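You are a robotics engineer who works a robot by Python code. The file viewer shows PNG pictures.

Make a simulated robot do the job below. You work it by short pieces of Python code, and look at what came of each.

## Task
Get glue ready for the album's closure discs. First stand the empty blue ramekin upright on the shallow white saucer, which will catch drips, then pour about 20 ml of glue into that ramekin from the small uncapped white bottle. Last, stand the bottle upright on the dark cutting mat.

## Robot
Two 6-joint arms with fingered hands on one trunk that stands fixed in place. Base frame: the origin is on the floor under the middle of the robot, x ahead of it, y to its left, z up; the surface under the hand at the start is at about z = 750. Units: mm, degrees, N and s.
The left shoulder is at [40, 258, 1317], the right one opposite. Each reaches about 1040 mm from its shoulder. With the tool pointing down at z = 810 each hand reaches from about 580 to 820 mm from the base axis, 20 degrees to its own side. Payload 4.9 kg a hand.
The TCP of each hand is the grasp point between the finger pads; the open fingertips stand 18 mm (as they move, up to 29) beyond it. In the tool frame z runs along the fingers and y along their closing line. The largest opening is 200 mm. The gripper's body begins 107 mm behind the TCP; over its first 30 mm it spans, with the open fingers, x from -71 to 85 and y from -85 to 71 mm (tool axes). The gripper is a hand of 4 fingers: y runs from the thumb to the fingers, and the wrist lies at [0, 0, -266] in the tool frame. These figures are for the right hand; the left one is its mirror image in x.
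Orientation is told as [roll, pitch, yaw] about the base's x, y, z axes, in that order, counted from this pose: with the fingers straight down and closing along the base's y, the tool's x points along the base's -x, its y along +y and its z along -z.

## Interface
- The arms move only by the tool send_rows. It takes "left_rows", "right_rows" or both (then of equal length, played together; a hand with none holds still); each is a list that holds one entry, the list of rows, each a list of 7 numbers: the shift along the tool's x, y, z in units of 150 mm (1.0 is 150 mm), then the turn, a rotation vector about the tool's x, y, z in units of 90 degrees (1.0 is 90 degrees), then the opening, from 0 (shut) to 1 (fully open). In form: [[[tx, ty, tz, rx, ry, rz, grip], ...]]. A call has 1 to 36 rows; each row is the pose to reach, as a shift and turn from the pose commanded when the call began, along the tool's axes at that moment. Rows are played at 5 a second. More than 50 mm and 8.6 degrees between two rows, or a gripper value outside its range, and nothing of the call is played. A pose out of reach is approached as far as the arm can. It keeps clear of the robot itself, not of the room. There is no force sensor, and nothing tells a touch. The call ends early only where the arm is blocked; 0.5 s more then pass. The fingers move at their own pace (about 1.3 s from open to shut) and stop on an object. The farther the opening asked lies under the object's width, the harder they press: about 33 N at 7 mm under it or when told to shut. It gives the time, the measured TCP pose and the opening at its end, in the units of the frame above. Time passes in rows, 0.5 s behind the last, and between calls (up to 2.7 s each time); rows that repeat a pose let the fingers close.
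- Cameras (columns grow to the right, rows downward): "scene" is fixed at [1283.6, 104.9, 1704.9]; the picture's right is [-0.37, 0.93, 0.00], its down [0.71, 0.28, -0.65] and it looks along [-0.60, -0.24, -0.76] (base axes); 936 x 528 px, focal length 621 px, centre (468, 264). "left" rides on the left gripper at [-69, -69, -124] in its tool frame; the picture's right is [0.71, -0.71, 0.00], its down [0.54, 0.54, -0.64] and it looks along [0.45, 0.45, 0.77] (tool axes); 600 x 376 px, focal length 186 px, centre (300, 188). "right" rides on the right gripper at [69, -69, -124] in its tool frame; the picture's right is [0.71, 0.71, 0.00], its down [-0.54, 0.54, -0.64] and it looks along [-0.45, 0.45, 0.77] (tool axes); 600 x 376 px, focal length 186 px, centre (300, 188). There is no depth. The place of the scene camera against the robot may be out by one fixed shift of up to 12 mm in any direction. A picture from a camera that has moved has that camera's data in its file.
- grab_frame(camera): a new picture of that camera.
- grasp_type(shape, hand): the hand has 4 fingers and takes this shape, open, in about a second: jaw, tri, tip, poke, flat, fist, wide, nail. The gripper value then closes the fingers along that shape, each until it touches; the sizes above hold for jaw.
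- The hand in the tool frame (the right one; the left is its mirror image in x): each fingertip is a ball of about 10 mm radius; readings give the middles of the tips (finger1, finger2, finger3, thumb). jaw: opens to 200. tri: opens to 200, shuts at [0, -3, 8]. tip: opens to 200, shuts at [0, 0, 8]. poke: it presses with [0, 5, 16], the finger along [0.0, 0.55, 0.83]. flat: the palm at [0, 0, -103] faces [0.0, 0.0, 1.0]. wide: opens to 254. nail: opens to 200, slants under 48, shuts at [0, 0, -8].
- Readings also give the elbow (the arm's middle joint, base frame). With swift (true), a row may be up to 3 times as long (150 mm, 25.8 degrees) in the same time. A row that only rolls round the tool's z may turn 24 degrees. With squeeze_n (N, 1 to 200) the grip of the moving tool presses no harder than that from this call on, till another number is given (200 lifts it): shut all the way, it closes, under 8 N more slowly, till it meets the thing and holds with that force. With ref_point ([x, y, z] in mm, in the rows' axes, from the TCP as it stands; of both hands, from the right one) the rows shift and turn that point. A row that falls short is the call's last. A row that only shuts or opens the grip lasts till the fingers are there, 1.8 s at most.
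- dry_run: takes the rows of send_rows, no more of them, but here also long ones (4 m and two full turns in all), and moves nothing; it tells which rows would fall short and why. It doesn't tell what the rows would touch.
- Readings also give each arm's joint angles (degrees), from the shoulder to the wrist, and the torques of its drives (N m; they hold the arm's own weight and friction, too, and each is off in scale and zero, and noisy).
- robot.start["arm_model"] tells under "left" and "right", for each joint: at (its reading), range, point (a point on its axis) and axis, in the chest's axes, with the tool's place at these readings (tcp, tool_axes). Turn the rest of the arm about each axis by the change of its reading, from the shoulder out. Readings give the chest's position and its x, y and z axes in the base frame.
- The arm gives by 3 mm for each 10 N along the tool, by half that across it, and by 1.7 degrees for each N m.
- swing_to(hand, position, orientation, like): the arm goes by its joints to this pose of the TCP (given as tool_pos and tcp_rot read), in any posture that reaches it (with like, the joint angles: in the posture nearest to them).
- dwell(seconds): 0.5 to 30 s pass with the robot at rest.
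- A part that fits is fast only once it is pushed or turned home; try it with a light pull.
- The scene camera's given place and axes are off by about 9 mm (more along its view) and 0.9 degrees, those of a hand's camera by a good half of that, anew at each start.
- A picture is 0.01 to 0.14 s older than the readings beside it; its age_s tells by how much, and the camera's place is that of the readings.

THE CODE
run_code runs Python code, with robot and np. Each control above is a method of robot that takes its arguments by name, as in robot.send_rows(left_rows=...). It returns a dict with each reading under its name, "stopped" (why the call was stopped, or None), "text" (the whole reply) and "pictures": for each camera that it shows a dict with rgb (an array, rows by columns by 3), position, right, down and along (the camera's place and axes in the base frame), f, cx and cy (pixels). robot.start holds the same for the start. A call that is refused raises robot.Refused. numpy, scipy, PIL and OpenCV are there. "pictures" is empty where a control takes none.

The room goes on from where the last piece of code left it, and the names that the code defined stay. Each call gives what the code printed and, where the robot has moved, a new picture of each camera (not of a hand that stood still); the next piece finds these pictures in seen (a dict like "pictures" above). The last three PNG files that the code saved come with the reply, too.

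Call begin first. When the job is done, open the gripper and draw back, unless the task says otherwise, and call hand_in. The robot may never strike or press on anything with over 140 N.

Request:
begin()

```text
The code runs in /workdir/runs/start0.
clock: 0.0
left_tool_pos: [736.3, 258.5, 893.2]
left_tcp_rot: [0.2, -0.1, 0.0]
left_grip_width: 199.9
left_shape: jaw
left_fingertips: [[-110.8, 0.3, 8.1], [0.4, 110.0, 8.4], [110.1, 0.0, 7.9], [0.4, -109.2, 8.1]]
left_joint angles: [48.7, 0.0, 0.0, 55.3, 47.5, -130.8, 137.5]
left_joint torques: [32.22, -1.15, -1.25, 7.86, 0.16, 0.11, -0.06]
left_elbow: [341.5, 255.4, 1094.5]
right_tool_pos: [494.4, -562.0, 1112.2]
right_tcp_rot: [0.0, -0.1, -29.1]
right_grip_width: 199.9
right_shape: jaw
right_fingertips: [[108.6, 0.0, 8.2], [-0.3, 108.8, 7.6], [-107.8, -0.4, 7.9], [0.1, -109.9, 8.4]]
right_joint angles: [-12.6, 117.5, 0.0, 99.0, -90.1, 87.3, 102.0]
right_joint torques: [12.21, 23.73, -1.62, -6.53, -0.25, 0.12, 0.02]
right_elbow: [109.6, -590.6, 1479.0]
chest position: [-0.2, 0.6, 1317.0]
chest axes: [[1.0, 0.0, 0.0], [0.0, 1.0, 0.0], [0.0, 0.0, 1.0]]
at 0 s; pictures: scene, right, left
```

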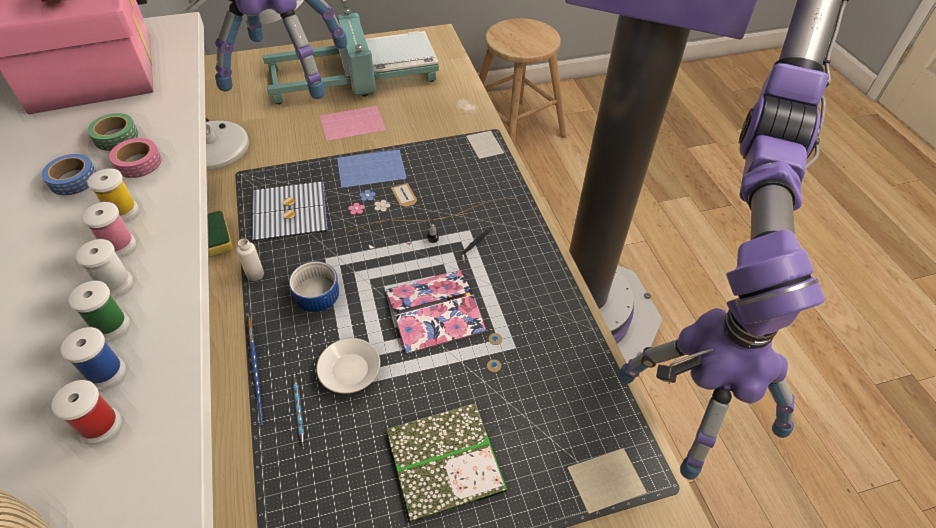

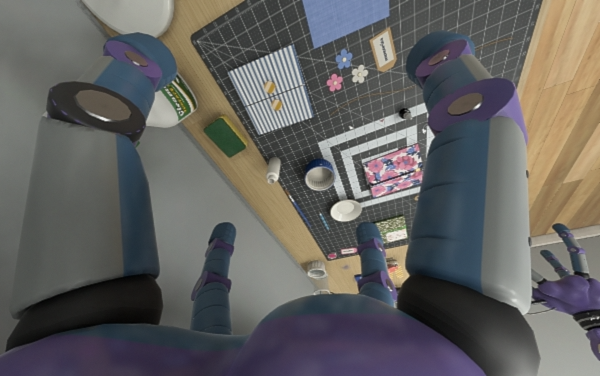

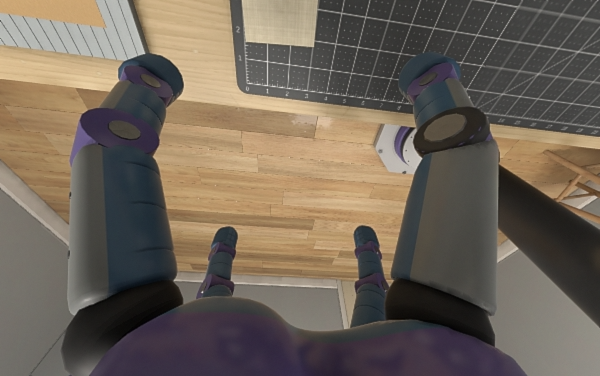

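```python
from PIL import Image
import json
print(robot.start.keys())
print(robot.start['arm_model'])
for k,p in robot.start['pictures'].items():
    print(k,{a:(b if a!='rgb' else b.shape) for a,b in p.items()})
def ray(p,u,v):
    d=np.array(p['along'])+np.array(p['right'])*(u-p['cx'])/p['f']+np.array(p['down'])*(v-p['cy'])/p['f']
    return np.array(p['position'],float),d/np.linalg.norm(d)
def onz(p,u,v,z):
    o,d=ray(p,u,v); return o+d*(z-o[2])/d[2]
def proj(p,X):
    r=np.array(X,float)-np.array(p['position'])
    z=r@np.array(p['along'])
    return np.array([p['cx']+p['f']*(r@np.array(p['right']))/z,p['cy']+p['f']*(r@np.array(p['down']))/z])
def crop(p,box,s,name):
    im=Image.fromarray(p['rgb'].astype(np.uint8)).crop(box)
    im=im.resize((int(im.width*s),int(im.height*s)),Image.LANCZOS); im.save(name)
S=robot.start['pictures']['scene']
crop(S,(200,200,420,420),4.5,'a.png')
crop(robot.start['pictures']['right'],(220,110,420,260),5,'b.png')
for n,(u,v) in dict(bottle=(254,275),ram=(316,297),saucer=(348,368),mat1=(237,172),mat2=(497,130),mat3=(678,492),shelf=(205,300)).items():
    print(n,onz(S,u,v,750))
```

```text
dict_keys(['stopped', 'text', 'clock', 'left_tool_pos', 'left_tcp_rot', 'left_grip_width', 'left_shape', 'left_fingertips', 'left_joint angles', 'left_joint torques', 'left_elbow', 'right_tool_pos', 'right_tcp_rot', 'right_grip_width', 'right_shape', 'right_fingertips', 'right_joint angles', 'right_joint torques', 'right_elbow', 'chest position', 'chest axes', 'pictures', 'arm_model'])
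{'left': {'at': [48.69, 0.0, 0.0, 55.25, 47.48, -130.82, 137.48], 'range': [[-66.0, 170.0], [-23.0, 147.0], [0.0, 0.0], [2.0, 144.0], [-164.0, 164.0], [-164.0, 164.0], [-172.0, 172.0]], 'point': [[40.0, 181.6, 0.0], [40.0, 258.1, 0.0], [124.1, 258.1, -73.9], [342.0, 258.1, -221.7], [473.4, 258.1, -222.8], [736.0, 258.1, -157.6], [736.0, 258.1, -212.6]], 'axis': [[0.0, -1.0, 0.0], [0.6601, 0.0, 0.7512], [0.0, 0.0, 0.0], [0.0, -1.0, 0.0], [-0.9705, 0.0, -0.241], [-0.6392, -0.5853, 0.4988], [-0.001, -0.0011, 1.0]], 'slides': [False, False, False, False, False, False, False], 'tcp': [736.2, 258.4, -423.3], 'tool_axes': [[-1.0, 0.0007, -0.001], [0.0007, 1.0, 0.0011], [0.001, 0.0011, -1.0]]}, 'right': {'at': [-12.57, 117.46, 0.0, 98.96, -90.14, 87.33, 101.98], 'range': [[-66.0, 170.0], [-23.0, 147.0], [0.0, 0.0], [2.0, 144.0], [-164.0, 164.0], [-164.0, 164.0], [-172.0, 172.0]], 'point': [[40.0, -181.7, 0.0], [40.0, -258.1, 0.0], [51.3, -357.5, 50.4], [109.5, -589.2, 160.8], [238.4, -600.4, 138.0], [495.0, -563.0, 60.9], [495.0, -563.0, 5.9]], 'axis': [[0.0, -1.0, 0.0], [-0.976, 0.0, 0.2177], [0.0, 0.0, 0.0], [0.1932, 0.4612, 0.866], [0.9485, 0.1382, -0.2851], [0.2565, 0.8271, -0.5001], [0.0, 0.0, -1.0]], 'slides': [False, False, False, False, False, False, False], 'tcp': [495.0, -563.0, -204.9], 'tool_axes': [[-0.8729, 0.488, 0.0], [0.488, 0.8729, 0.0], [0.0, 0.0, -1.0]]}}
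scene {'position': array([1283.6,  104.9, 1704.9]), 'right': array([-0.3716,  0.9284,  0.    ]), 'down': array([ 0.7088,  0.2837, -0.6459]), 'along': array([-0.5996, -0.24  , -0.7634]), 'f': 620.6, 'cx': 468.0, 'cy': 264.0, 'age_s': 0.051, 'rgb': (528, 936, 3)}
right {'position': array([ 402.1, -589.8, 1235.4]), 'right': array([-2.722e-01,  9.623e-01, -8.000e-04]), 'down': array([0.7373, 0.2091, 0.6424]), 'along': array([ 0.6183,  0.1743, -0.7664]), 'f': 186.3, 'cx': 300.0, 'cy': 188.0, 'age_s': 0.034, 'rgb': (376, 600, 3)}
left {'position': array([ 805.4,  189.1, 1017.4]), 'right': array([-0.7078, -0.7064, -0.0016]), 'down': array([-0.5412,  0.5407,  0.6441]), 'along': array([-0.4541,  0.4567, -0.765 ]), 'f': 186.3, 'cx': 300.0, 'cy': 188.0, 'age_s': 0.04, 'rgb': (376, 600, 3)}
bottle [ 718.06693713 -579.20020662  750.        ]
ram [ 719.9379618  -436.50500119  750.        ]
saucer [ 835.56854432 -302.60570855  750.        ]
mat1 [ 473.57126    -792.75705727  750.        ]
mat2 [ 105.14610864 -289.76031463  750.        ]
mat3 [839.93770587 275.11827701 750.        ]
shelf [ 805.46806915 -630.74918436  750.        ]
at 0 s; pictures: a.png, b.png
```

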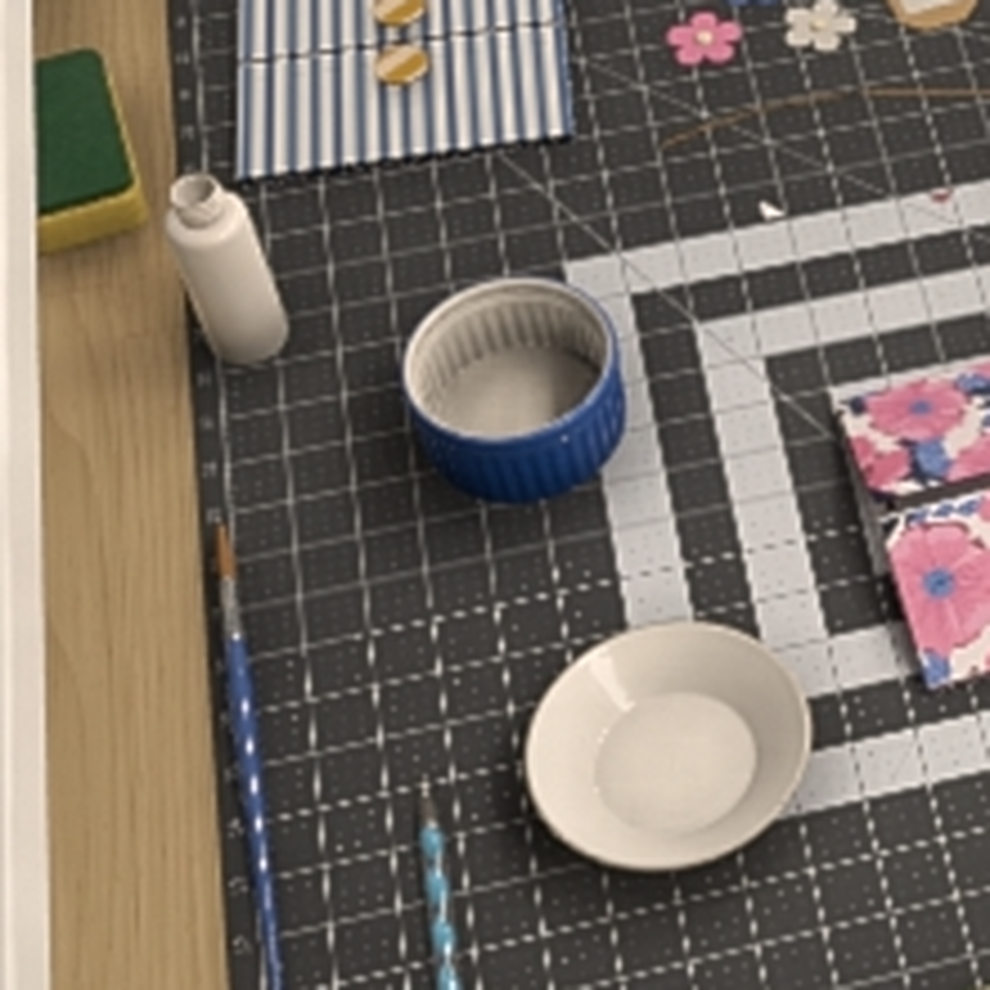

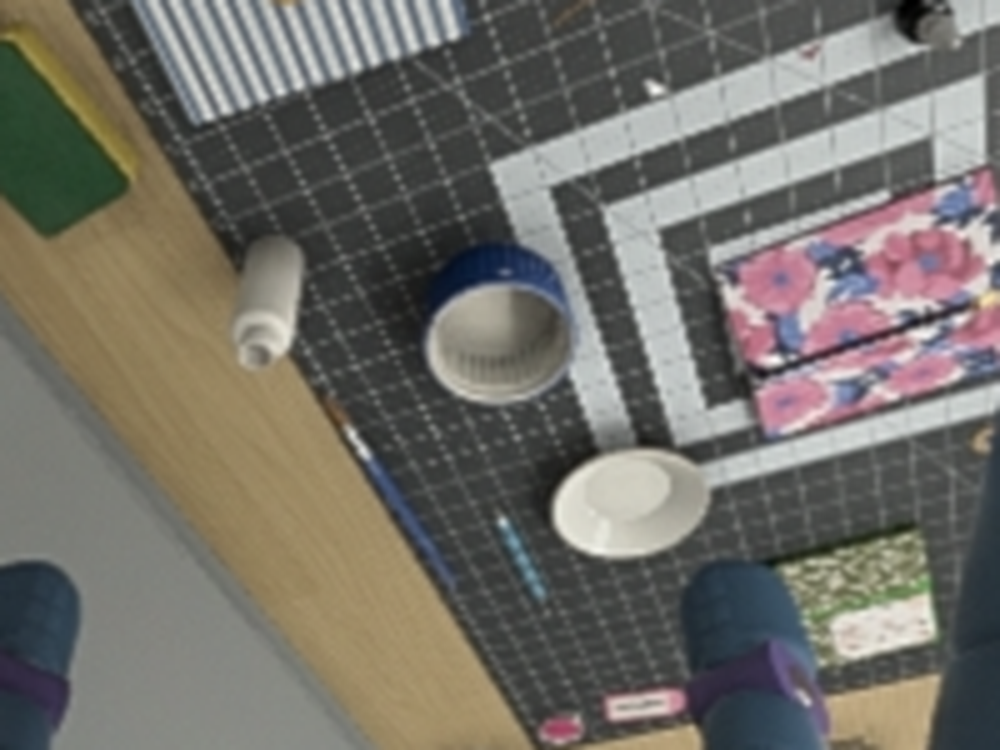

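```python
from scipy.spatial.transform import Rotation as Rot, Slerp
from scipy.optimize import least_squares
np.set_printoptions(precision=2,suppress=True,linewidth=150)
R0=np.diag([-1.,1,-1])
def rpy2R(r): return Rot.from_euler('xyz',r,degrees=True).as_matrix()@R0
def R2rpy(R): return Rot.from_matrix(R@R0.T).as_euler('xyz',degrees=True)
AM=robot.start['arm_model']; CH=np.array([0,0,1317.])
def fk(h,q,full=False):
    m=AM[h]; R=np.eye(3); t=np.zeros(3); pts=[]
    for i in range(7):
        a=np.array(m['axis'][i],float); p=np.array(m['point'][i],float)
        pts.append(R@p+t+CH)
        if np.linalg.norm(a)<.5: continue
        Ri=Rot.from_rotvec(a/np.linalg.norm(a)*np.radians(q[i]-m['at'][i])).as_matrix()
        t=R@(p-Ri@p)+t; R=R@Ri
    P=R@np.array(m['tcp'])+t+CH; RR=R@np.array(m['tool_axes']).T
    return (P,RR,pts) if full else (P,RR)
for h in ('left','right'):
    P,R=fk(h,robot.start[h+'_joint angles']); print(P,R2rpy(R))
last=robot.start
for sh in ('tri','tip','nail','jaw'):
    r=robot.grasp_type(shape=sh,hand='right'); print(sh,r['right_fingertips'],r['right_grip_width'],r['clock'])
    g=robot.grab_frame(camera='scene')
    if sh in('tri','tip'): crop(g['pictures']['scene'],(170,0,420,140),3.5,sh+'.png')
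print(r['text'])
Rp=robot.start['pictures']['right']
for uv in [(230,184),(290,255),(305,285)]: print(onz(Rp,*uv,750))
```

```text
[736.5  258.25 894.17] [ 0.03 -0.13 -0.01]
[ 494.89 -562.65 1111.95] [ -0.02   0.02 -29.18]
tri [[108.6, 0.0, 8.2], [-0.3, 108.8, 7.6], [-107.8, -0.4, 7.9], [0.1, -109.9, 8.4]] 199.9 0.9
tip [[143.8, 0.0, -12.6], [-0.3, 108.8, 7.6], [-144.5, 0.1, -11.7], [0.1, -109.9, 8.4]] 199.9 1.8
nail [[144.9, -0.2, -12.3], [-0.3, 108.8, 7.6], [-143.9, -0.4, -11.9], [0.1, -109.9, 8.4]] 199.5 2.7
jaw [[110.0, -0.1, 8.0], [-0.3, 108.8, 7.6], [-109.0, -0.3, 7.3], [0.1, -109.9, 8.4]] 199.3 3.6
clock: 3.6
left_tool_pos: [736.3, 258.5, 893.2]
left_tcp_rot: [0.2, -0.1, 0.0]
left_grip_width: 199.9
left_shape: jaw
left_fingertips: [[-110.8, 0.3, 8.1], [0.4, 110.0, 8.4], [110.1, 0.0, 7.9], [0.4, -109.2, 8.1]]
left_joint angles: [48.7, 0.0, 0.0, 55.3, 47.5, -130.8, 137.5]
left_joint torques: [32.09, -1.17, -1.38, 7.98, 0.13, 0.1, -0.09]
left_elbow: [341.5, 255.4, 1094.5]
right_tool_pos: [494.4, -562.1, 1112.2]
right_tcp_rot: [0.0, -0.1, -29.1]
right_grip_width: 199.3
right_shape: jaw
right_fingertips: [[110.0, -0.1, 8.0], [-0.3, 108.8, 7.6], [-109.0, -0.3, 7.3], [0.1, -109.9, 8.4]]
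right_joint angles: [-12.6, 117.5, 0.0, 99.0, -90.1, 87.3, 102.0]
right_joint torques: [12.49, 23.34, -2.47, -5.92, -0.27, 0.12, 0.1]
right_elbow: [109.6, -590.6, 1479.0]
chest position: [-0.2, 0.6, 1317.0]
chest axes: [[1.0, 0.0, 0.0], [0.0, 1.0, 0.0], [0.0, 0.0, 1.0]]
[ 840.73 -709.15  750.  ]
[1216.41 -410.41  750.  ]
[1520.1  -242.56  750.  ]
at 4 s; pictures: scene, tri.png, tip.png
```

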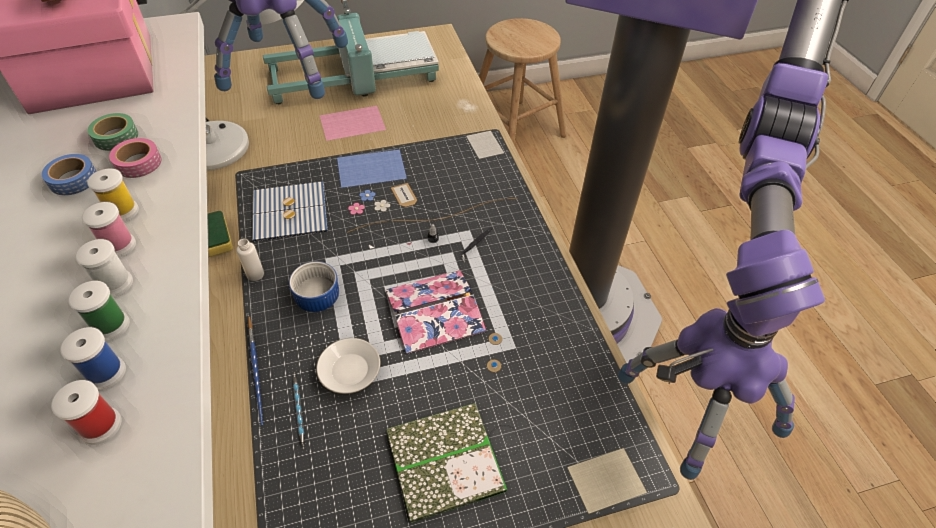

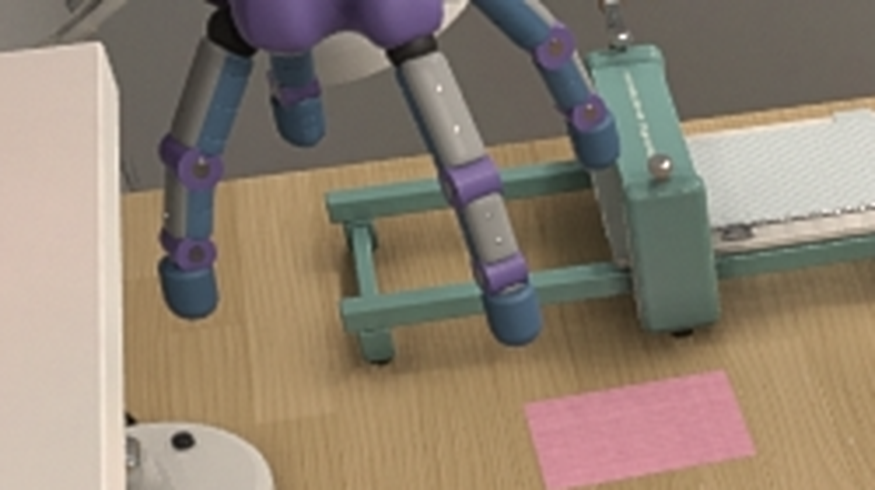

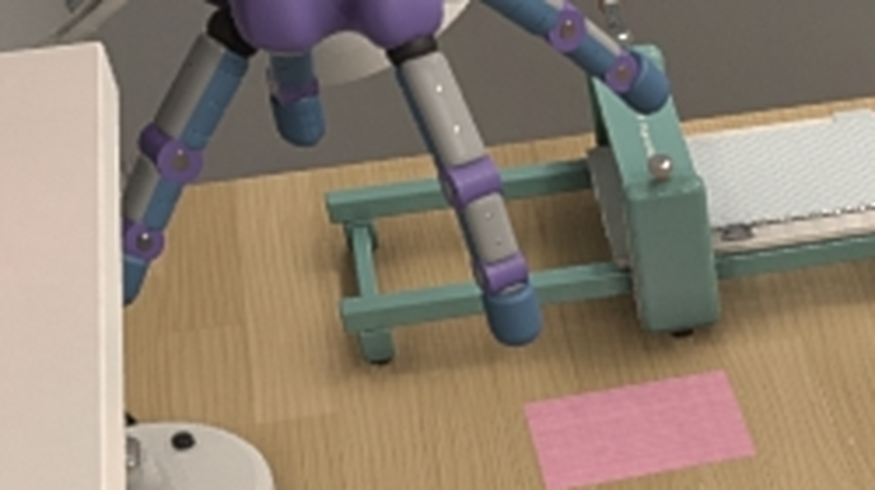

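```python
CMD={h:(np.array(robot.start[h+'_tool_pos'],float),rpy2R(robot.start[h+'_tcp_rot'])) for h in('left','right')}
GR={'left':1.0,'right':1.0}
last=r
def ik(h,P,R,q0):
    m=AM[h]; idx=[0,1,3,4,5,6]
    lo=np.array([m['range'][i][0] for i in idx]); hi=np.array([m['range'][i][1] for i in idx])
    def f(x):
        q=np.zeros(7); q[idx]=x; p,r_=fk(h,q)
        return np.r_[p-P,200*Rot.from_matrix(r_@R.T).as_rotvec()]
    s=least_squares(f,np.clip(np.array(q0,float)[idx],lo+1e-3,hi-1e-3),bounds=(lo,hi),max_nfev=60)
    q=np.zeros(7); q[idx]=s.x
    return q,np.linalg.norm(s.fun)
def ikall(h,P,R,n=25,seed=0):
    rg=np.random.default_rng(seed); out=[]
    m=AM[h]
    for k in range(n):
        q0=[rg.uniform(a,b) if b>a else 0 for a,b in m['range']]
        q,e=ik(h,P,R,q0)
        if e<0.5 and not any(np.abs(q-o).max()<2 for o in out): out.append(q)
    return out
def meas(h,r=None):
    r=r or last
    return np.array(r[h+'_tool_pos'],float),rpy2R(r[h+'_tcp_rot'])
def interp(P0,Ra,P1,Rb,mm=25,deg=5,n=None,ref=None):
    ref=np.zeros(3) if ref is None else np.array(ref,float)
    rv=Rot.from_matrix(Rb@Ra.T).as_rotvec()
    if n is None: n=max(1,int(np.ceil(max(np.linalg.norm(P1-P0)/mm,np.degrees(np.linalg.norm(rv))/deg))))
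    A=P0+Ra@ref; B=P1+Rb@ref; out=[]
    for k in range(1,n+1):
        s=k/n; R=Rot.from_rotvec(rv*s).as_matrix()@Ra
        out.append((A+(B-A)*s-R@ref,R))
    return out
def mkrows(h,poses,grip):
    P0,Ra=CMD[h]; rows=[]
    for k,(P,R) in enumerate(poses):
        g=grip[k] if hasattr(grip,'__len__') else grip
        rows.append([float(x) for x in np.r_[Ra.T@(P-P0)/150,np.degrees(Rot.from_matrix(Ra.T@R).as_rotvec())/90,g]])
    return rows
def show(h,r=None):
    r=r or last
    P,R=meas(h,r); Pc,Rc=CMD[h]
    print(h,'t',r['clock'],'pos',P,'rpy',r[h+'_tcp_rot'],'err',P-Pc,np.degrees(Rot.from_matrix(R@Rc.T).as_rotvec()),'w',r[h+'_grip_width'],'q',r[h+'_joint angles'],'stop',r['stopped'])
def play(h,poses,grip=None,quiet=False,**kw):
    global last
    if grip is None: grip=GR[h]
    for i in range(0,len(poses),36):
        ch=poses[i:i+36]; g=grip[i:i+36] if hasattr(grip,'__len__') else grip
        last=robot.send_rows(**{h+'_rows':[mkrows(h,ch,g)]},**kw)
        GR[h]=g[-1] if hasattr(g,'__len__') else g
        CMD[h]=(np.array(ch[-1][0],float),ch[-1][1])
        if last['stopped']:
            print(last['text']); CMD[h]=meas(h); raise RuntimeError('stopped')
    if not quiet: show(h)
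    return last
def move(h,P=None,R=None,grip=None,mm=25,deg=5,n=None,ref=None,**kw):
    P0,Ra=CMD[h]
    P=P0 if P is None else np.array(P,float); R=Ra if R is None else R
    return play(h,interp(P0,Ra,P,R,mm,deg,n,ref),grip,**kw)
def check(h,poses,q0=None,verbose=True):
    q=np.array(last[h+'_joint angles'] if q0 is None else q0,float); worst=0; step=0; qs=[]
    for P,R in poses:
        q1,e=ik(h,P,R,q); worst=max(worst,e); step=max(step,np.abs(q1-q).max()); q=q1; qs.append(q)
    qs=np.array(qs)
    if verbose: print('worst',round(worst,2),'maxstep',round(step,1),'min',qs.min(0).round(),'max',qs.max(0).round(),'end',q.round(),'elbow',fk(h,q,True)[2][3].round())
    return qs,worst
for sh in ('jaw','tri','tip'):
    robot.grasp_type(shape=sh,hand='right')
    for g in (0.5,0.25,0.1):
        move('right',grip=g,quiet=True); print(sh,g,last['right_grip_width'],last['right_fingertips'])
    if sh=='tri':
        crop(robot.grab_frame(camera='scene')['pictures']['scene'],(170,0,420,140),3.5,sh+'.png')
    if sh=='jaw':
        crop(robot.grab_frame(camera='scene')['pictures']['scene'],(170,0,420,140),3.5,sh+'.png')
last=robot.grasp_type(shape='jaw',hand='right'); GR['right']=1.0
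print(last['pictures'].keys())
```

```text
jaw 0.5 95.7 [[56.1, -0.6, 6.6], [0.3, 55.9, 7.4], [-56.3, -0.8, 6.8], [-0.4, -58.9, 8.3]]
jaw 0.25 50.7 [[32.6, -0.2, 7.2], [0.3, 32.6, 7.1], [-33.0, 0.1, 6.8], [-0.5, -33.0, 7.2]]
jaw 0.1 21.7 [[11.5, -0.8, 3.0], [0.7, 11.1, 4.0], [-10.8, -1.3, 2.9], [0.0, -14.1, 3.5]]
tri 0.5 99.0 [[59.1, -0.3, 7.8], [0.0, 58.6, 7.4], [-59.6, -0.2, 8.4], [0.2, -60.2, 8.6]]
tri 0.25 50.7 [[34.0, 0.3, 8.8], [0.2, 34.9, 8.3], [-35.0, 0.2, 7.6], [-0.6, -35.3, 7.9]]
tri 0.1 19.5 [[18.9, -0.4, 8.0], [-0.2, 19.4, 8.7], [-19.7, 0.4, 8.7], [-0.1, -18.9, 8.6]]
tip 0.5 100.3 [[145.7, 0.1, -13.1], [0.3, 59.0, 7.5], [-146.2, 0.5, -13.7], [-0.4, -59.8, 8.3]]
tip 0.25 47.6 [[141.6, 0.4, -9.1], [0.3, 25.4, 4.4], [-142.1, 1.1, -9.2], [-0.6, -26.5, 5.3]]
tip 0.1 17.0 [[140.7, -0.5, -7.7], [0.6, 16.0, 6.9], [-144.7, -0.4, -12.5], [0.0, -18.1, 8.1]]
dict_keys([])
at 23 s; pictures: scene, right, jaw.png, tri.png
```

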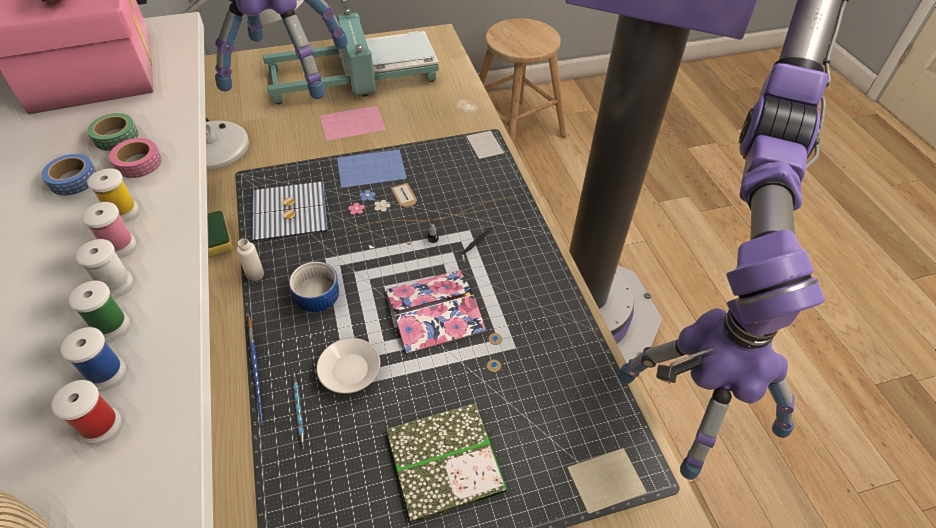

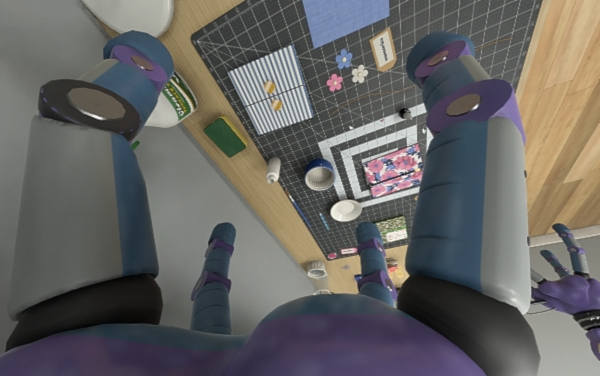

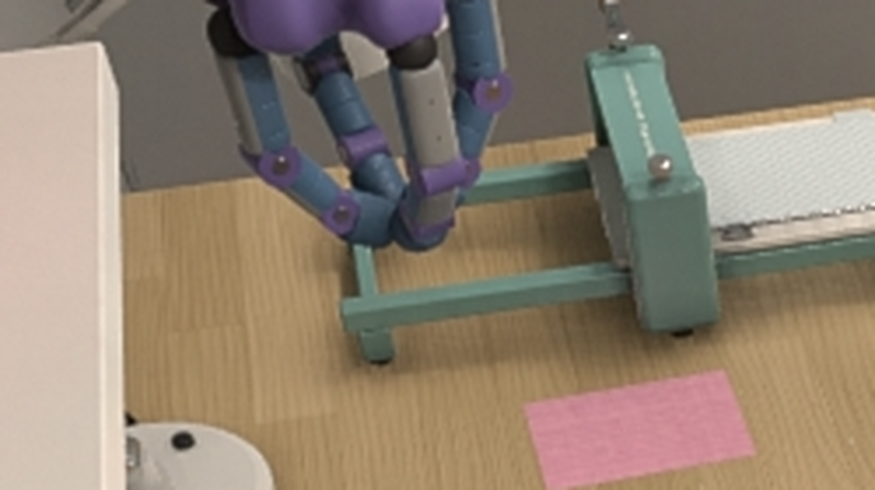

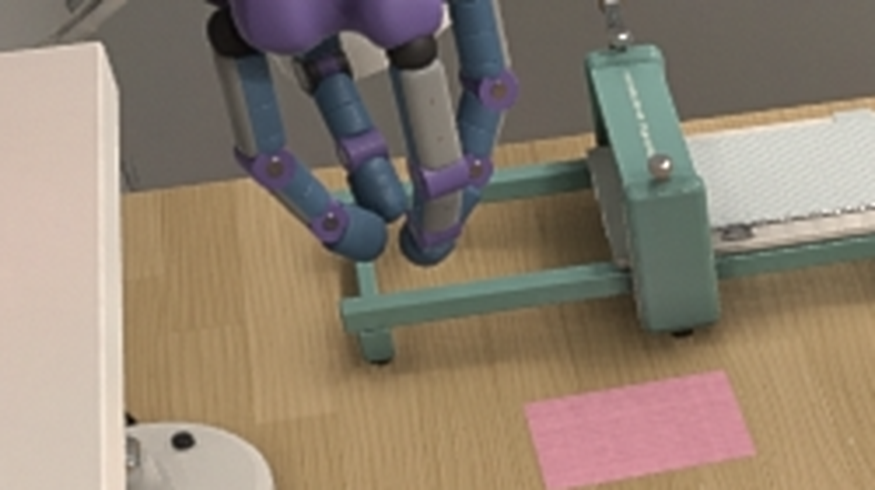

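```python
VIEWS=[]
def snap(cam,tag=None,keep=True):
    g=robot.grab_frame(camera=cam); p=g['pictures'][cam]
    p=dict(p); p['cam']=cam; p['tag']=tag
    if cam!='scene' and cam+'_tool_pos' in g: p['tool']=meas(cam,g)
    elif cam!='scene': p['tool']=meas(cam)
    if keep: VIEWS.append(p)
    return p
def save(p,name,s=2): crop(p,(0,0,p['rgb'].shape[1],p['rgb'].shape[0]),s,name)
p=snap('right','start'); s0=snap('scene','start')
Ra=rpy2R([0,0,-60])
ps=interp(*CMD['right'],np.array([520,-400,980.]),Ra)
check('right',ps)
play('right',ps)
p=snap('right','v1'); save(p,'a.png')
print(robot.grab_frame(camera='right').keys())
```

```text
worst 6.1 maxstep 7.1 min [-37. 120.   0. 101. -87.  43. 109.] max [-15. 147.   0. 109. -55.  83. 155.] end [-37. 147.   0. 109. -55.  43. 155.] elbow [ 256. -461. 1546.]
right t 25.2 pos [ 517.9 -409.8  988.1] rpy [-0.1, -0.1, -58.4] err [-2.1 -9.8  8.1] [-0.14  0.03  1.6 ] w 199.6 q [-36.7, 147.1, 0.0, 108.1, -55.8, 45.4, 152.3] stop None
dict_keys(['stopped', 'text', 'taken', 'pictures'])
at 25 s; pictures: scene, right, a.png
```

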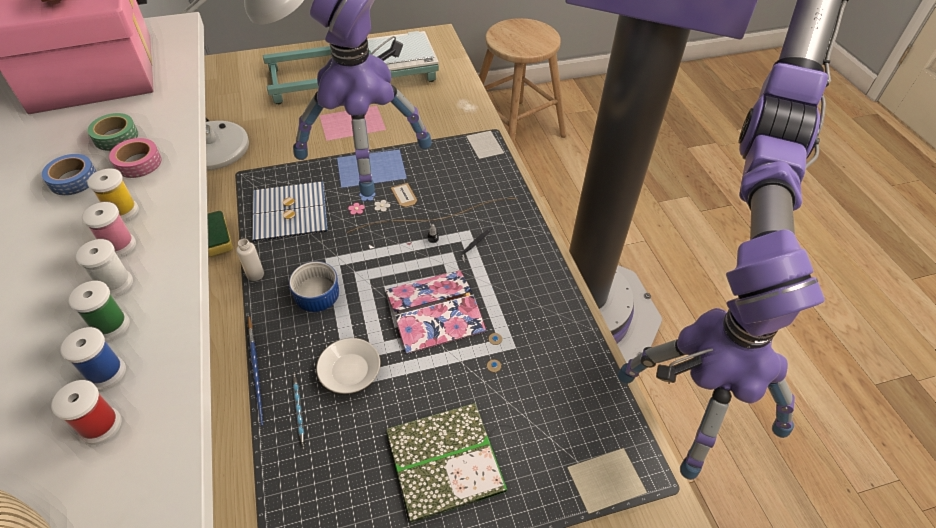

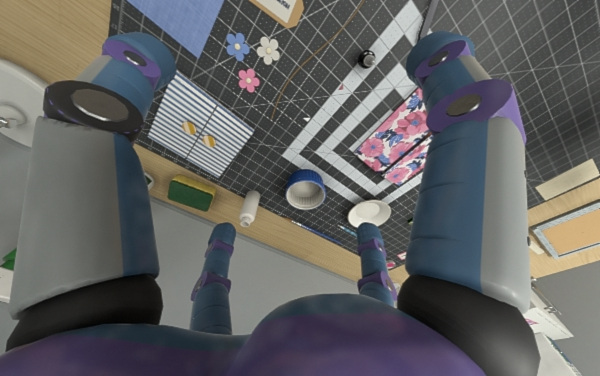

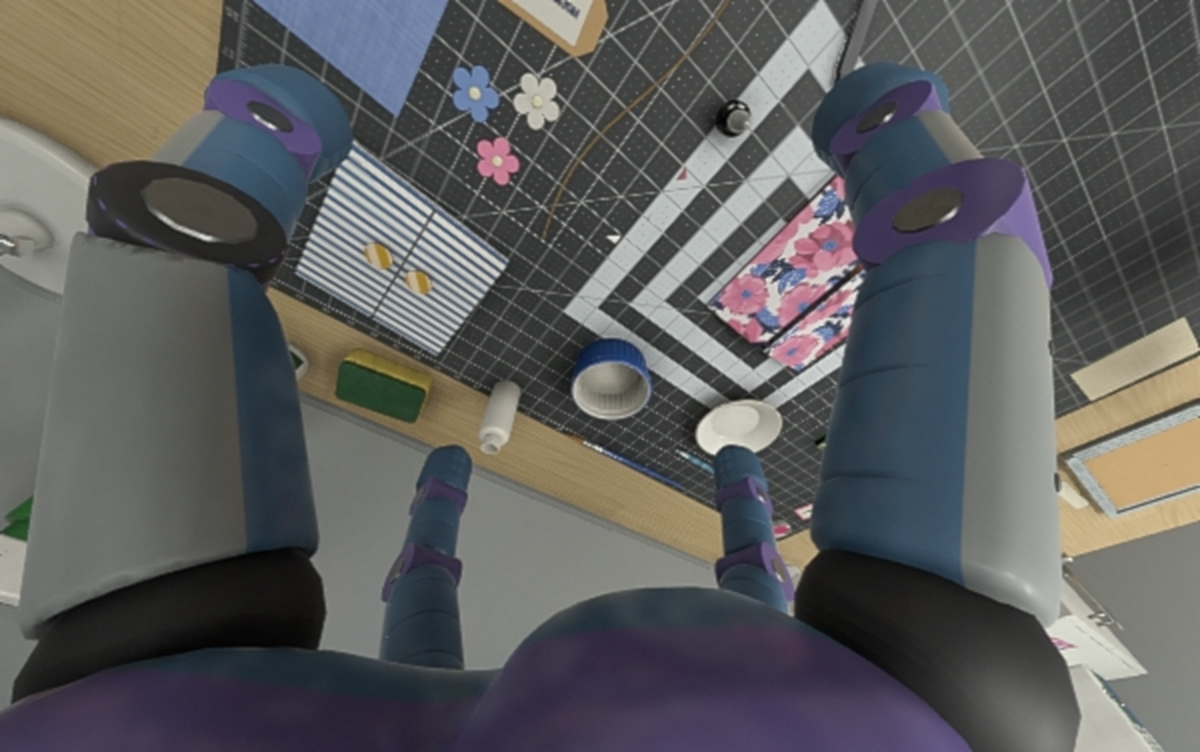

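```python
CMD['right']=meas('right')
def unit(v): v=np.array(v,float); return v/np.linalg.norm(v)
def dirv(az,el): az,el=np.radians([az,el]); return np.array([np.cos(el)*np.cos(az),np.cos(el)*np.sin(az),np.sin(el)])
def Rzc(h,z,c):
    z=unit(z); c=np.array(c,float); c=unit(c-z*(c@z))
    ct=unit([-1,-1,0]) if h=='left' else unit([1,-1,0]); ez=np.array([0,0,1.])
    return np.c_[c,np.cross(z,c),z]@np.c_[ct,np.cross(ez,ct),ez].T
def jpath(h,q1,q0=None,n=8):
    q0=np.array(last[h+'_joint angles'] if q0 is None else q0,float)
    for s in np.linspace(0,1,n+1):
        P,R,pts=fk(h,q0+(np.array(q1)-q0)*s,True)
        print(round(s,2),'tcp',P.round(),'z',R[:,2],'wrist',pts[5].round(),'elbow',pts[3].round())
z=dirv(-80,0); W=np.array([620,220,1100.]); Rl=Rzc('left',z,[0,0,1]); Pl=W+266*z
sol=ikall('left',Pl,Rl)
for q in sol: print(q.round())
for z_ in (900,1000,1100,1200,1300): print(onz(S,275,8,z_),onz(S,205,300,z_),onz(S,200,14,z_))
print(onz(S,222,145,760))
```

```text
[  26.   -5.    0.   83. -127.   96. -144.]
[ 26.  -5.   0.  83. 111. -96.  94.]
[  26.08 -940.98  900.  ] [ 880.58 -515.19  900.  ] [  124.48 -1103.08   900.  ]
[ 182.32 -811.04 1000.  ] [ 930.65 -438.15 1000.  ] [ 268.49 -953.   1000.  ]
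[ 338.55 -681.1  1100.  ] [ 980.72 -361.11 1100.  ] [ 412.5  -802.92 1100.  ]
[ 494.78 -551.16 1200.  ] [1030.79 -284.07 1200.  ] [ 556.51 -652.84 1200.  ]
[ 651.01 -421.22 1300.  ] [1080.86 -207.03 1300.  ] [ 700.51 -502.77 1300.  ]
[ 414.54 -873.77  760.  ]
at 25 s; pictures: none, as the robot has not moved
```

```python
jpath('left',sol[1]); 
ps=interp(*CMD['left'],Pl,Rl); check('left',ps)
```

```text
0.0 tcp [736. 259. 893.] z [ 0.  0. -1.] wrist [ 736.  258. 1159.] elbow [ 342.  258. 1095.]
0.12 tcp [738. 202. 889.] z [ 0.05 -0.19 -0.98] wrist [ 724.  252. 1149.] elbow [ 331.  254. 1081.]
0.25 tcp [737. 147. 895.] z [ 0.1  -0.37 -0.92] wrist [ 711.  246. 1140.] elbow [ 319.  250. 1067.]
0.38 tcp [732.  96. 912.] z [ 0.13 -0.54 -0.83] wrist [ 698.  240. 1132.] elbow [ 306.  246. 1054.]
0.5 tcp [724.  50. 937.] z [ 0.15 -0.69 -0.7 ] wrist [ 683.  235. 1124.] elbow [ 293.  242. 1041.]
0.62 tcp [712.  13. 971.] z [ 0.17 -0.82 -0.55] wrist [ 668.  230. 1117.] elbow [ 279.  238. 1029.]
0.75 tcp [ 699.  -15. 1010.] z [ 0.17 -0.91 -0.38] wrist [ 653.  226. 1111.] elbow [ 265.  234. 1018.]
0.88 tcp [ 683.  -34. 1054.] z [ 0.18 -0.97 -0.19] wrist [ 637.  223. 1105.] elbow [ 250.  230. 1008.]
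1.0 tcp [ 666.  -42. 1100.] z [ 0.17 -0.98 -0.  ] wrist [ 620.  220. 1100.] elbow [234. 226. 998.]
worst 0.0 maxstep 5.5 min [  26.   -5.    0.   61.   53. -134.   94.] max [ 46.   4.   0.  88. 111. -96. 139.] end [ 26.  -5.   0.  83. 111. -96.  94.] elbow [234. 226. 998.]
at 25 s; pictures: none, as the robot has not moved
```

```python
def go(h,P=None,R=None,grip=None,mm=25,deg=5,n=None,ref=None,**kw):
    P0,Ra=CMD[h]
    P=P0 if P is None else np.array(P,float); R=Ra if R is None else R
    ps=interp(P0,Ra,P,R,mm,deg,n,ref)
    qs,w=check(h,ps,verbose=not kw.get('quiet',False))
    if w>0.5: raise RuntimeError('unreachable %.1f'%w)
    return play(h,ps,grip,**kw)
snap('left','start')
go('left',Pl,Rl)
p=snap('left','L1'); save(p,'a.png')
```

```text
worst 0.0 maxstep 5.5 min [  26.   -5.    0.   61.   53. -134.   94.] max [ 46.   4.   0.  88. 111. -96. 139.] end [ 26.  -5.   0.  83. 111. -96.  94.] elbow [234. 226. 998.]
left t 29.7 pos [ 665.3  -40.2 1100.4] rpy [-90.0, -45.0, 10.0] err [-0.89  1.76  0.4 ] [-0.  0. -0.] w 200.0 q [26.4, -4.7, 0.0, 83.1, 111.2, -96.0, 93.9] stop None
at 30 s; pictures: scene, left, a.png
```

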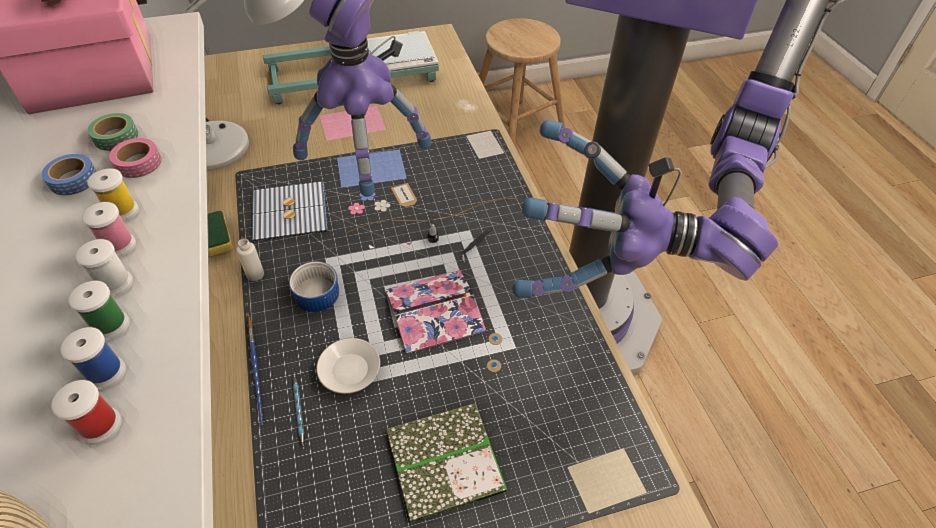

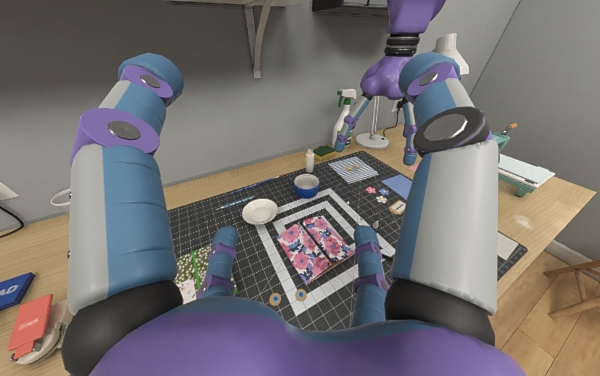

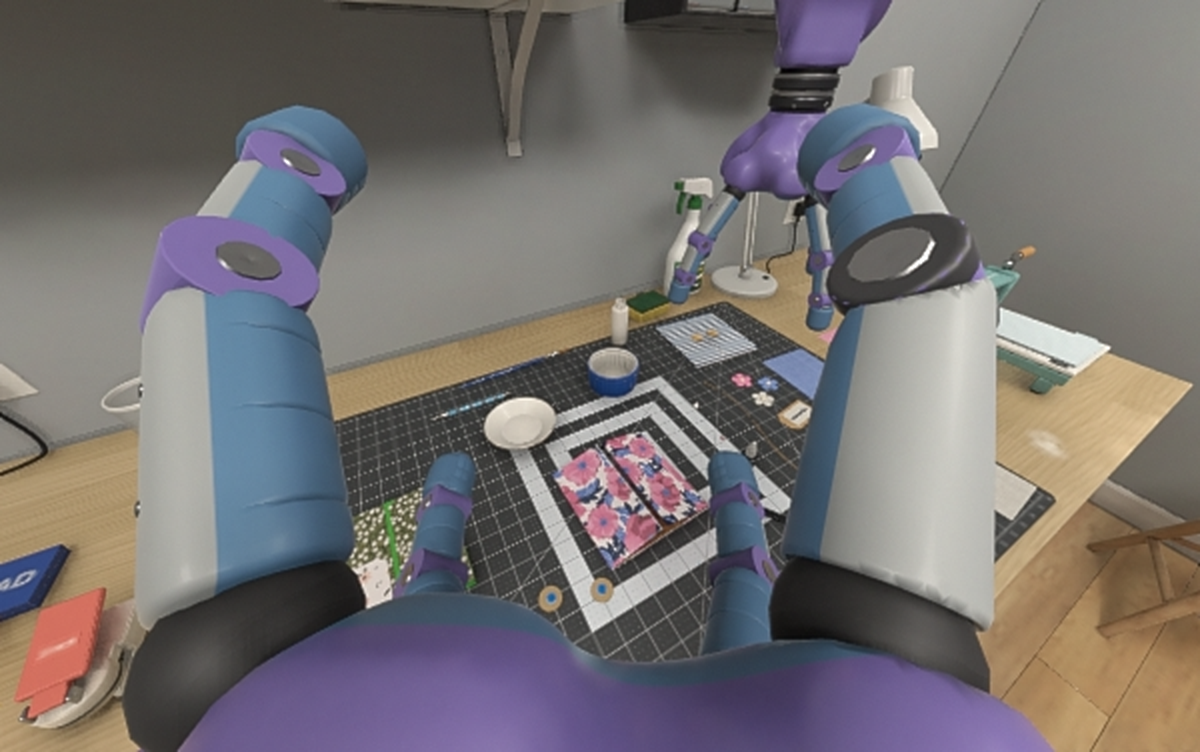

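```python
z=dirv(-90,25); Rl=Rzc('left',z,[0,0,1]); Pl=np.array([700,230,1100.])+266*z
go('left',Pl,Rl)
p=snap('left','L2'); save(p,'a.png')
def tri(obs):
    A=np.zeros((3,3)); b=np.zeros(3)
    for p,u,v in obs:
        o,d=ray(p,u,v); M=np.eye(3)-np.outer(d,d); A+=M; b+=M@o
    X=np.linalg.solve(A,b)
    return X,[np.round(proj(p,X)-[u,v],1) for p,u,v in obs]
```

```text
worst 0.0 maxstep 5.6 min [  28.   -4.    0.   62.  116. -101.   86.] max [ 40.  -3.   0.  80. 143. -96.  92.] end [  40.   -3.    0.   62.  143. -101.   86.] elbow [ 304.  240. 1052.]
left t 31.3 pos [ 701.   -11.2 1214.3] rpy [-123.5, -40.0, 22.8] err [ 1.   -0.12  1.88] [-0.01 -0.16 -0.17] w 200.0 q [40.4, -2.8, 0.0, 61.1, 143.7, -101.3, 86.2] stop None
at 31 s; pictures: scene, left, a.png
```

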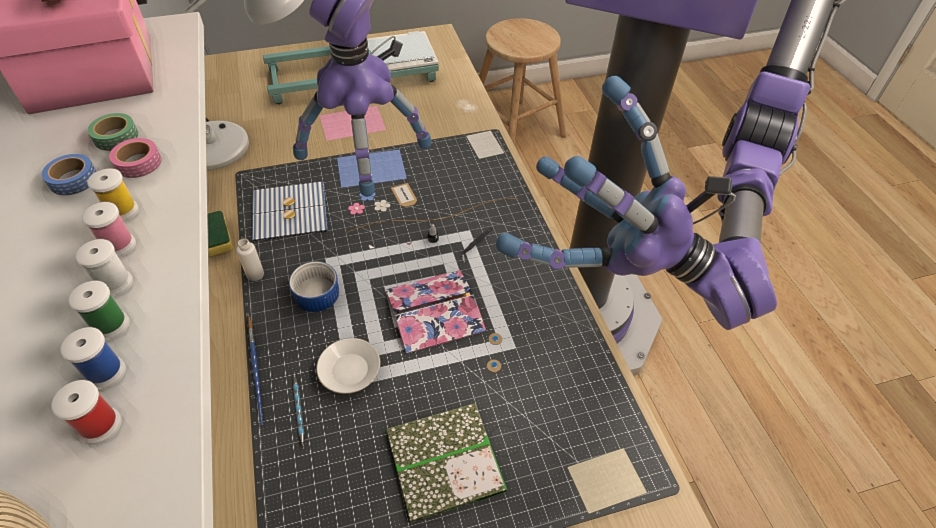

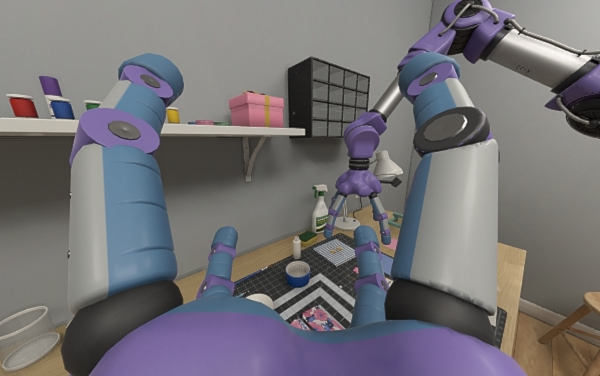

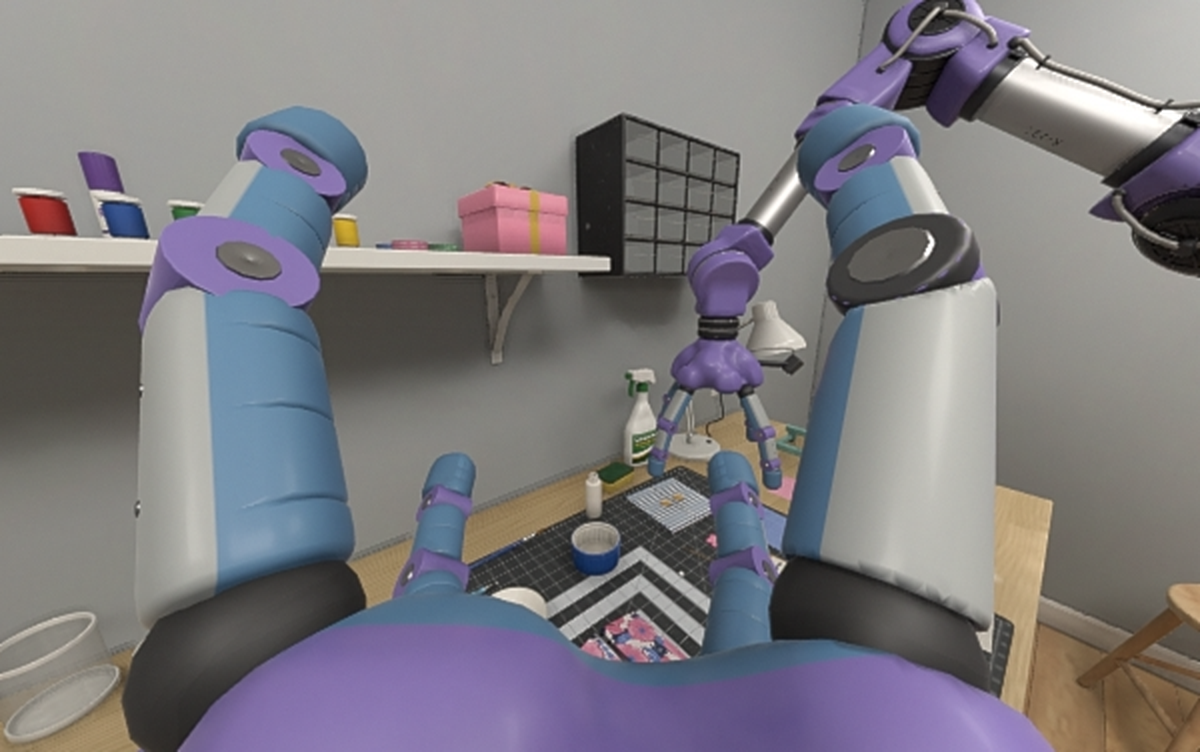

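```python
V={ (p['cam'],p['tag']):p for p in VIEWS}
L1=V['left','L1'];L2=V['left','L2'];R1=V['right','v1'];Rs=V['right','start']
e1=dirv(38,0); e2=dirv(-52,0)
def rep(n,o):
    X,res=tri(o); print(n,X.round(),'e1 %.0f e2 %.0f'%(X@e1,X@e2),res); return X
rep('shelf corner',[(S,199,13),(L2,304.5,129)])
rep('bracket low',[(L1,257,78),(L2,248.5,181)])
rep('lamp top',[(L1,447,34),(L2,382,152)])
rep('lamp rim',[(S,277,12),(L2,389,175)])
rep('bottle top',[(S,243.8,243),(L1,309.8,150.5),(L2,296.5,237),(R1,245.3,223.5),(Rs,271.3,180.5)])
rep('ram top',[(S,313.8,279.5),(L1,306.8,180.5),(L2,297.8,269),(R1,305.6,194),(Rs,319.6,178.3)])
rep('saucer top',[(S,348.5,365.6),(L1,260,211.5),(R1,369.5,213),(Rs,346.3,210.4)])
rep('pink flower',[(S,356.4,208.5),(L1,370.8,190),(R1,248.5,80.5),(Rs,335,82.5)])
rep('spray top',[(L1,347,90),(L2,320,186)])
```

```text
shelf corner [ 682. -525. 1285.] e1 214 e2 834 [array([-0.4,  2. ]), array([ 0.5, -0.6])]
bracket low [ 917. -625. 1078.] e1 338 e2 1057 [array([ 0.2, -0.6]), array([-0.2,  0.4])]
lamp top [ 350. -666. 1195.] e1 -134 e2 740 [array([ 0.3, -0.1]), array([-0.1,  0.1])]
lamp rim [ 296. -705. 1079.] e1 -201 e2 738 [array([ 1.8, -5.9]), array([-2.1,  1.9])]
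bottle top [ 715. -581.  841.] e1 206 e2 898 [array([-2.3,  0.2]), array([ 0.9, -0.7]), array([-0.1,  0.3]), array([ 1.9, -0.7]), array([ 0.2, -0.2])]
ram top [ 708. -442.  790.] e1 286 e2 785 [array([-1.3, -0.7]), array([0.4, 0.7]), array([0. , 0.1]), array([0.5, 0.9]), array([ 0.1, -0.2])]
saucer top [ 837. -294.  766.] e1 478 e2 747 [array([ 2.3, -0.2]), array([-0.1, -0. ]), array([-0.4,  0.8]), array([-0.6, -0.2])]
pink flower [ 468. -489.  742.] e1 68 e2 673 [array([-1.1, -0.9]), array([1. , 0.6]), array([2.3, 1.5]), array([-1. ,  0.1])]
spray top [ 599. -768. 1020.] e1 -1 e2 974 [array([ 0.1, -0.1]), array([-0. ,  0.1])]
at 31 s; pictures: none, as the robot has not moved
```

```python
def body(h,q,grip=1.0):
    P,R,pts=fk(h,q,True); out=[]
    for a,b,r_ in ((pts[1],pts[3],65),(pts[3],pts[4],60),(pts[4],pts[5],55)):
        for s in np.linspace(0,1,6): out.append((a+(b-a)*s,r_))
    out.append((pts[5],80))
    out.append((P+R@[0,0,-190],45)); out.append((P+R@[0,0,-130],75))
    sx=-1 if h=='left' else 1
    out.append((P+R@[69*sx,-69,-130],28))
    rt=10+100*grip
    for d in ([1,0],[0,1],[-1,0],[0,-1]):
        d=np.array(d+[0.])
        for rr,zz in ((rt,8),((rt+55)/2+15,-45),(55,-100)): out.append((P+R@(d*rr+[0,0,zz]),14))
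    return np.array([o[0] for o in out]),np.array([o[1] for o in out])
def boxd(X,lo,hi):
    Y=np.c_[X@e1,X@e2,X[:,2]]
    return np.linalg.norm(np.maximum(0,np.maximum(np.array(lo)-Y,Y-np.array(hi))),axis=1)
def clear(h,q,grip=1.0,other=None):
    X,r_=body(h,q,grip)
    d=dict(shelf=(boxd(X,[205,825,1255],[1300,1100,1420])-r_).min(),
       brack=(boxd(X,[310,870,1070],[370,1100,1270])-r_).min(),
       cab=(boxd(X,[-400,890,1220],[205,1100,1650])-r_).min(),
       lamp=(boxd(X,[-270,660,1040],[-90,1000,1210])-r_).min(),
       table=(X[:,2]-r_-745).min())
    if other is not None:
        Y,r2=body('left' if h=='right' else 'right',other)
        d['other']=(np.linalg.norm(X[:,None]-Y[None],axis=2)-r_[:,None]-r2[None]).min()
    return {k:int(v) for k,v in d.items()}
for q4 in (2,5,10,15,20,30):
    P,R,pts=fk('right',[40,0,0,q4,0,0,0],True); print(q4,np.linalg.norm(pts[5]-pts[1]))
qr=np.array(last['right_joint angles']); print(clear('right',qr), clear('right',robot.start['right_joint angles']))
z=dirv(-10,-72)
for name,c in (('back',dirv(170,0)),('front',dirv(-10,0))):
    R=Rzc('right',z,c); print(name)
    for q in ikall('right',np.array([680,-400,930.]),R): print(q.round(),clear('right',q))
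```

```text
2 771.9149677530154
5 773.018246229079
10 773.6807129891539
15 772.8719135532717
20 770.5933921712043
30 761.6473838763588
{'shelf': 108, 'brack': 194, 'cab': 166, 'lamp': 137, 'table': 221} {'shelf': 98, 'brack': 210, 'cab': 61, 'lamp': 18, 'table': 344}
back
[ 28.  19.   0.  91. 151. 126. 100.] {'shelf': 88, 'brack': 84, 'cab': 142, 'lamp': 130, 'table': 139}
[  28.   19.    0.   91.   60. -126.    8.] {'shelf': 88, 'brack': 84, 'cab': 142, 'lamp': 130, 'table': 139}
front
[ 28.  19.   0.  91. 151. 126. -80.] {'shelf': 88, 'brack': 69, 'cab': 142, 'lamp': 130, 'table': 139}
[  28.   19.    0.   91.   60. -126. -172.] {'shelf': 88, 'brack': 69, 'cab': 142, 'lamp': 130, 'table': 139}
at 31 s; pictures: none, as the robot has not moved
```

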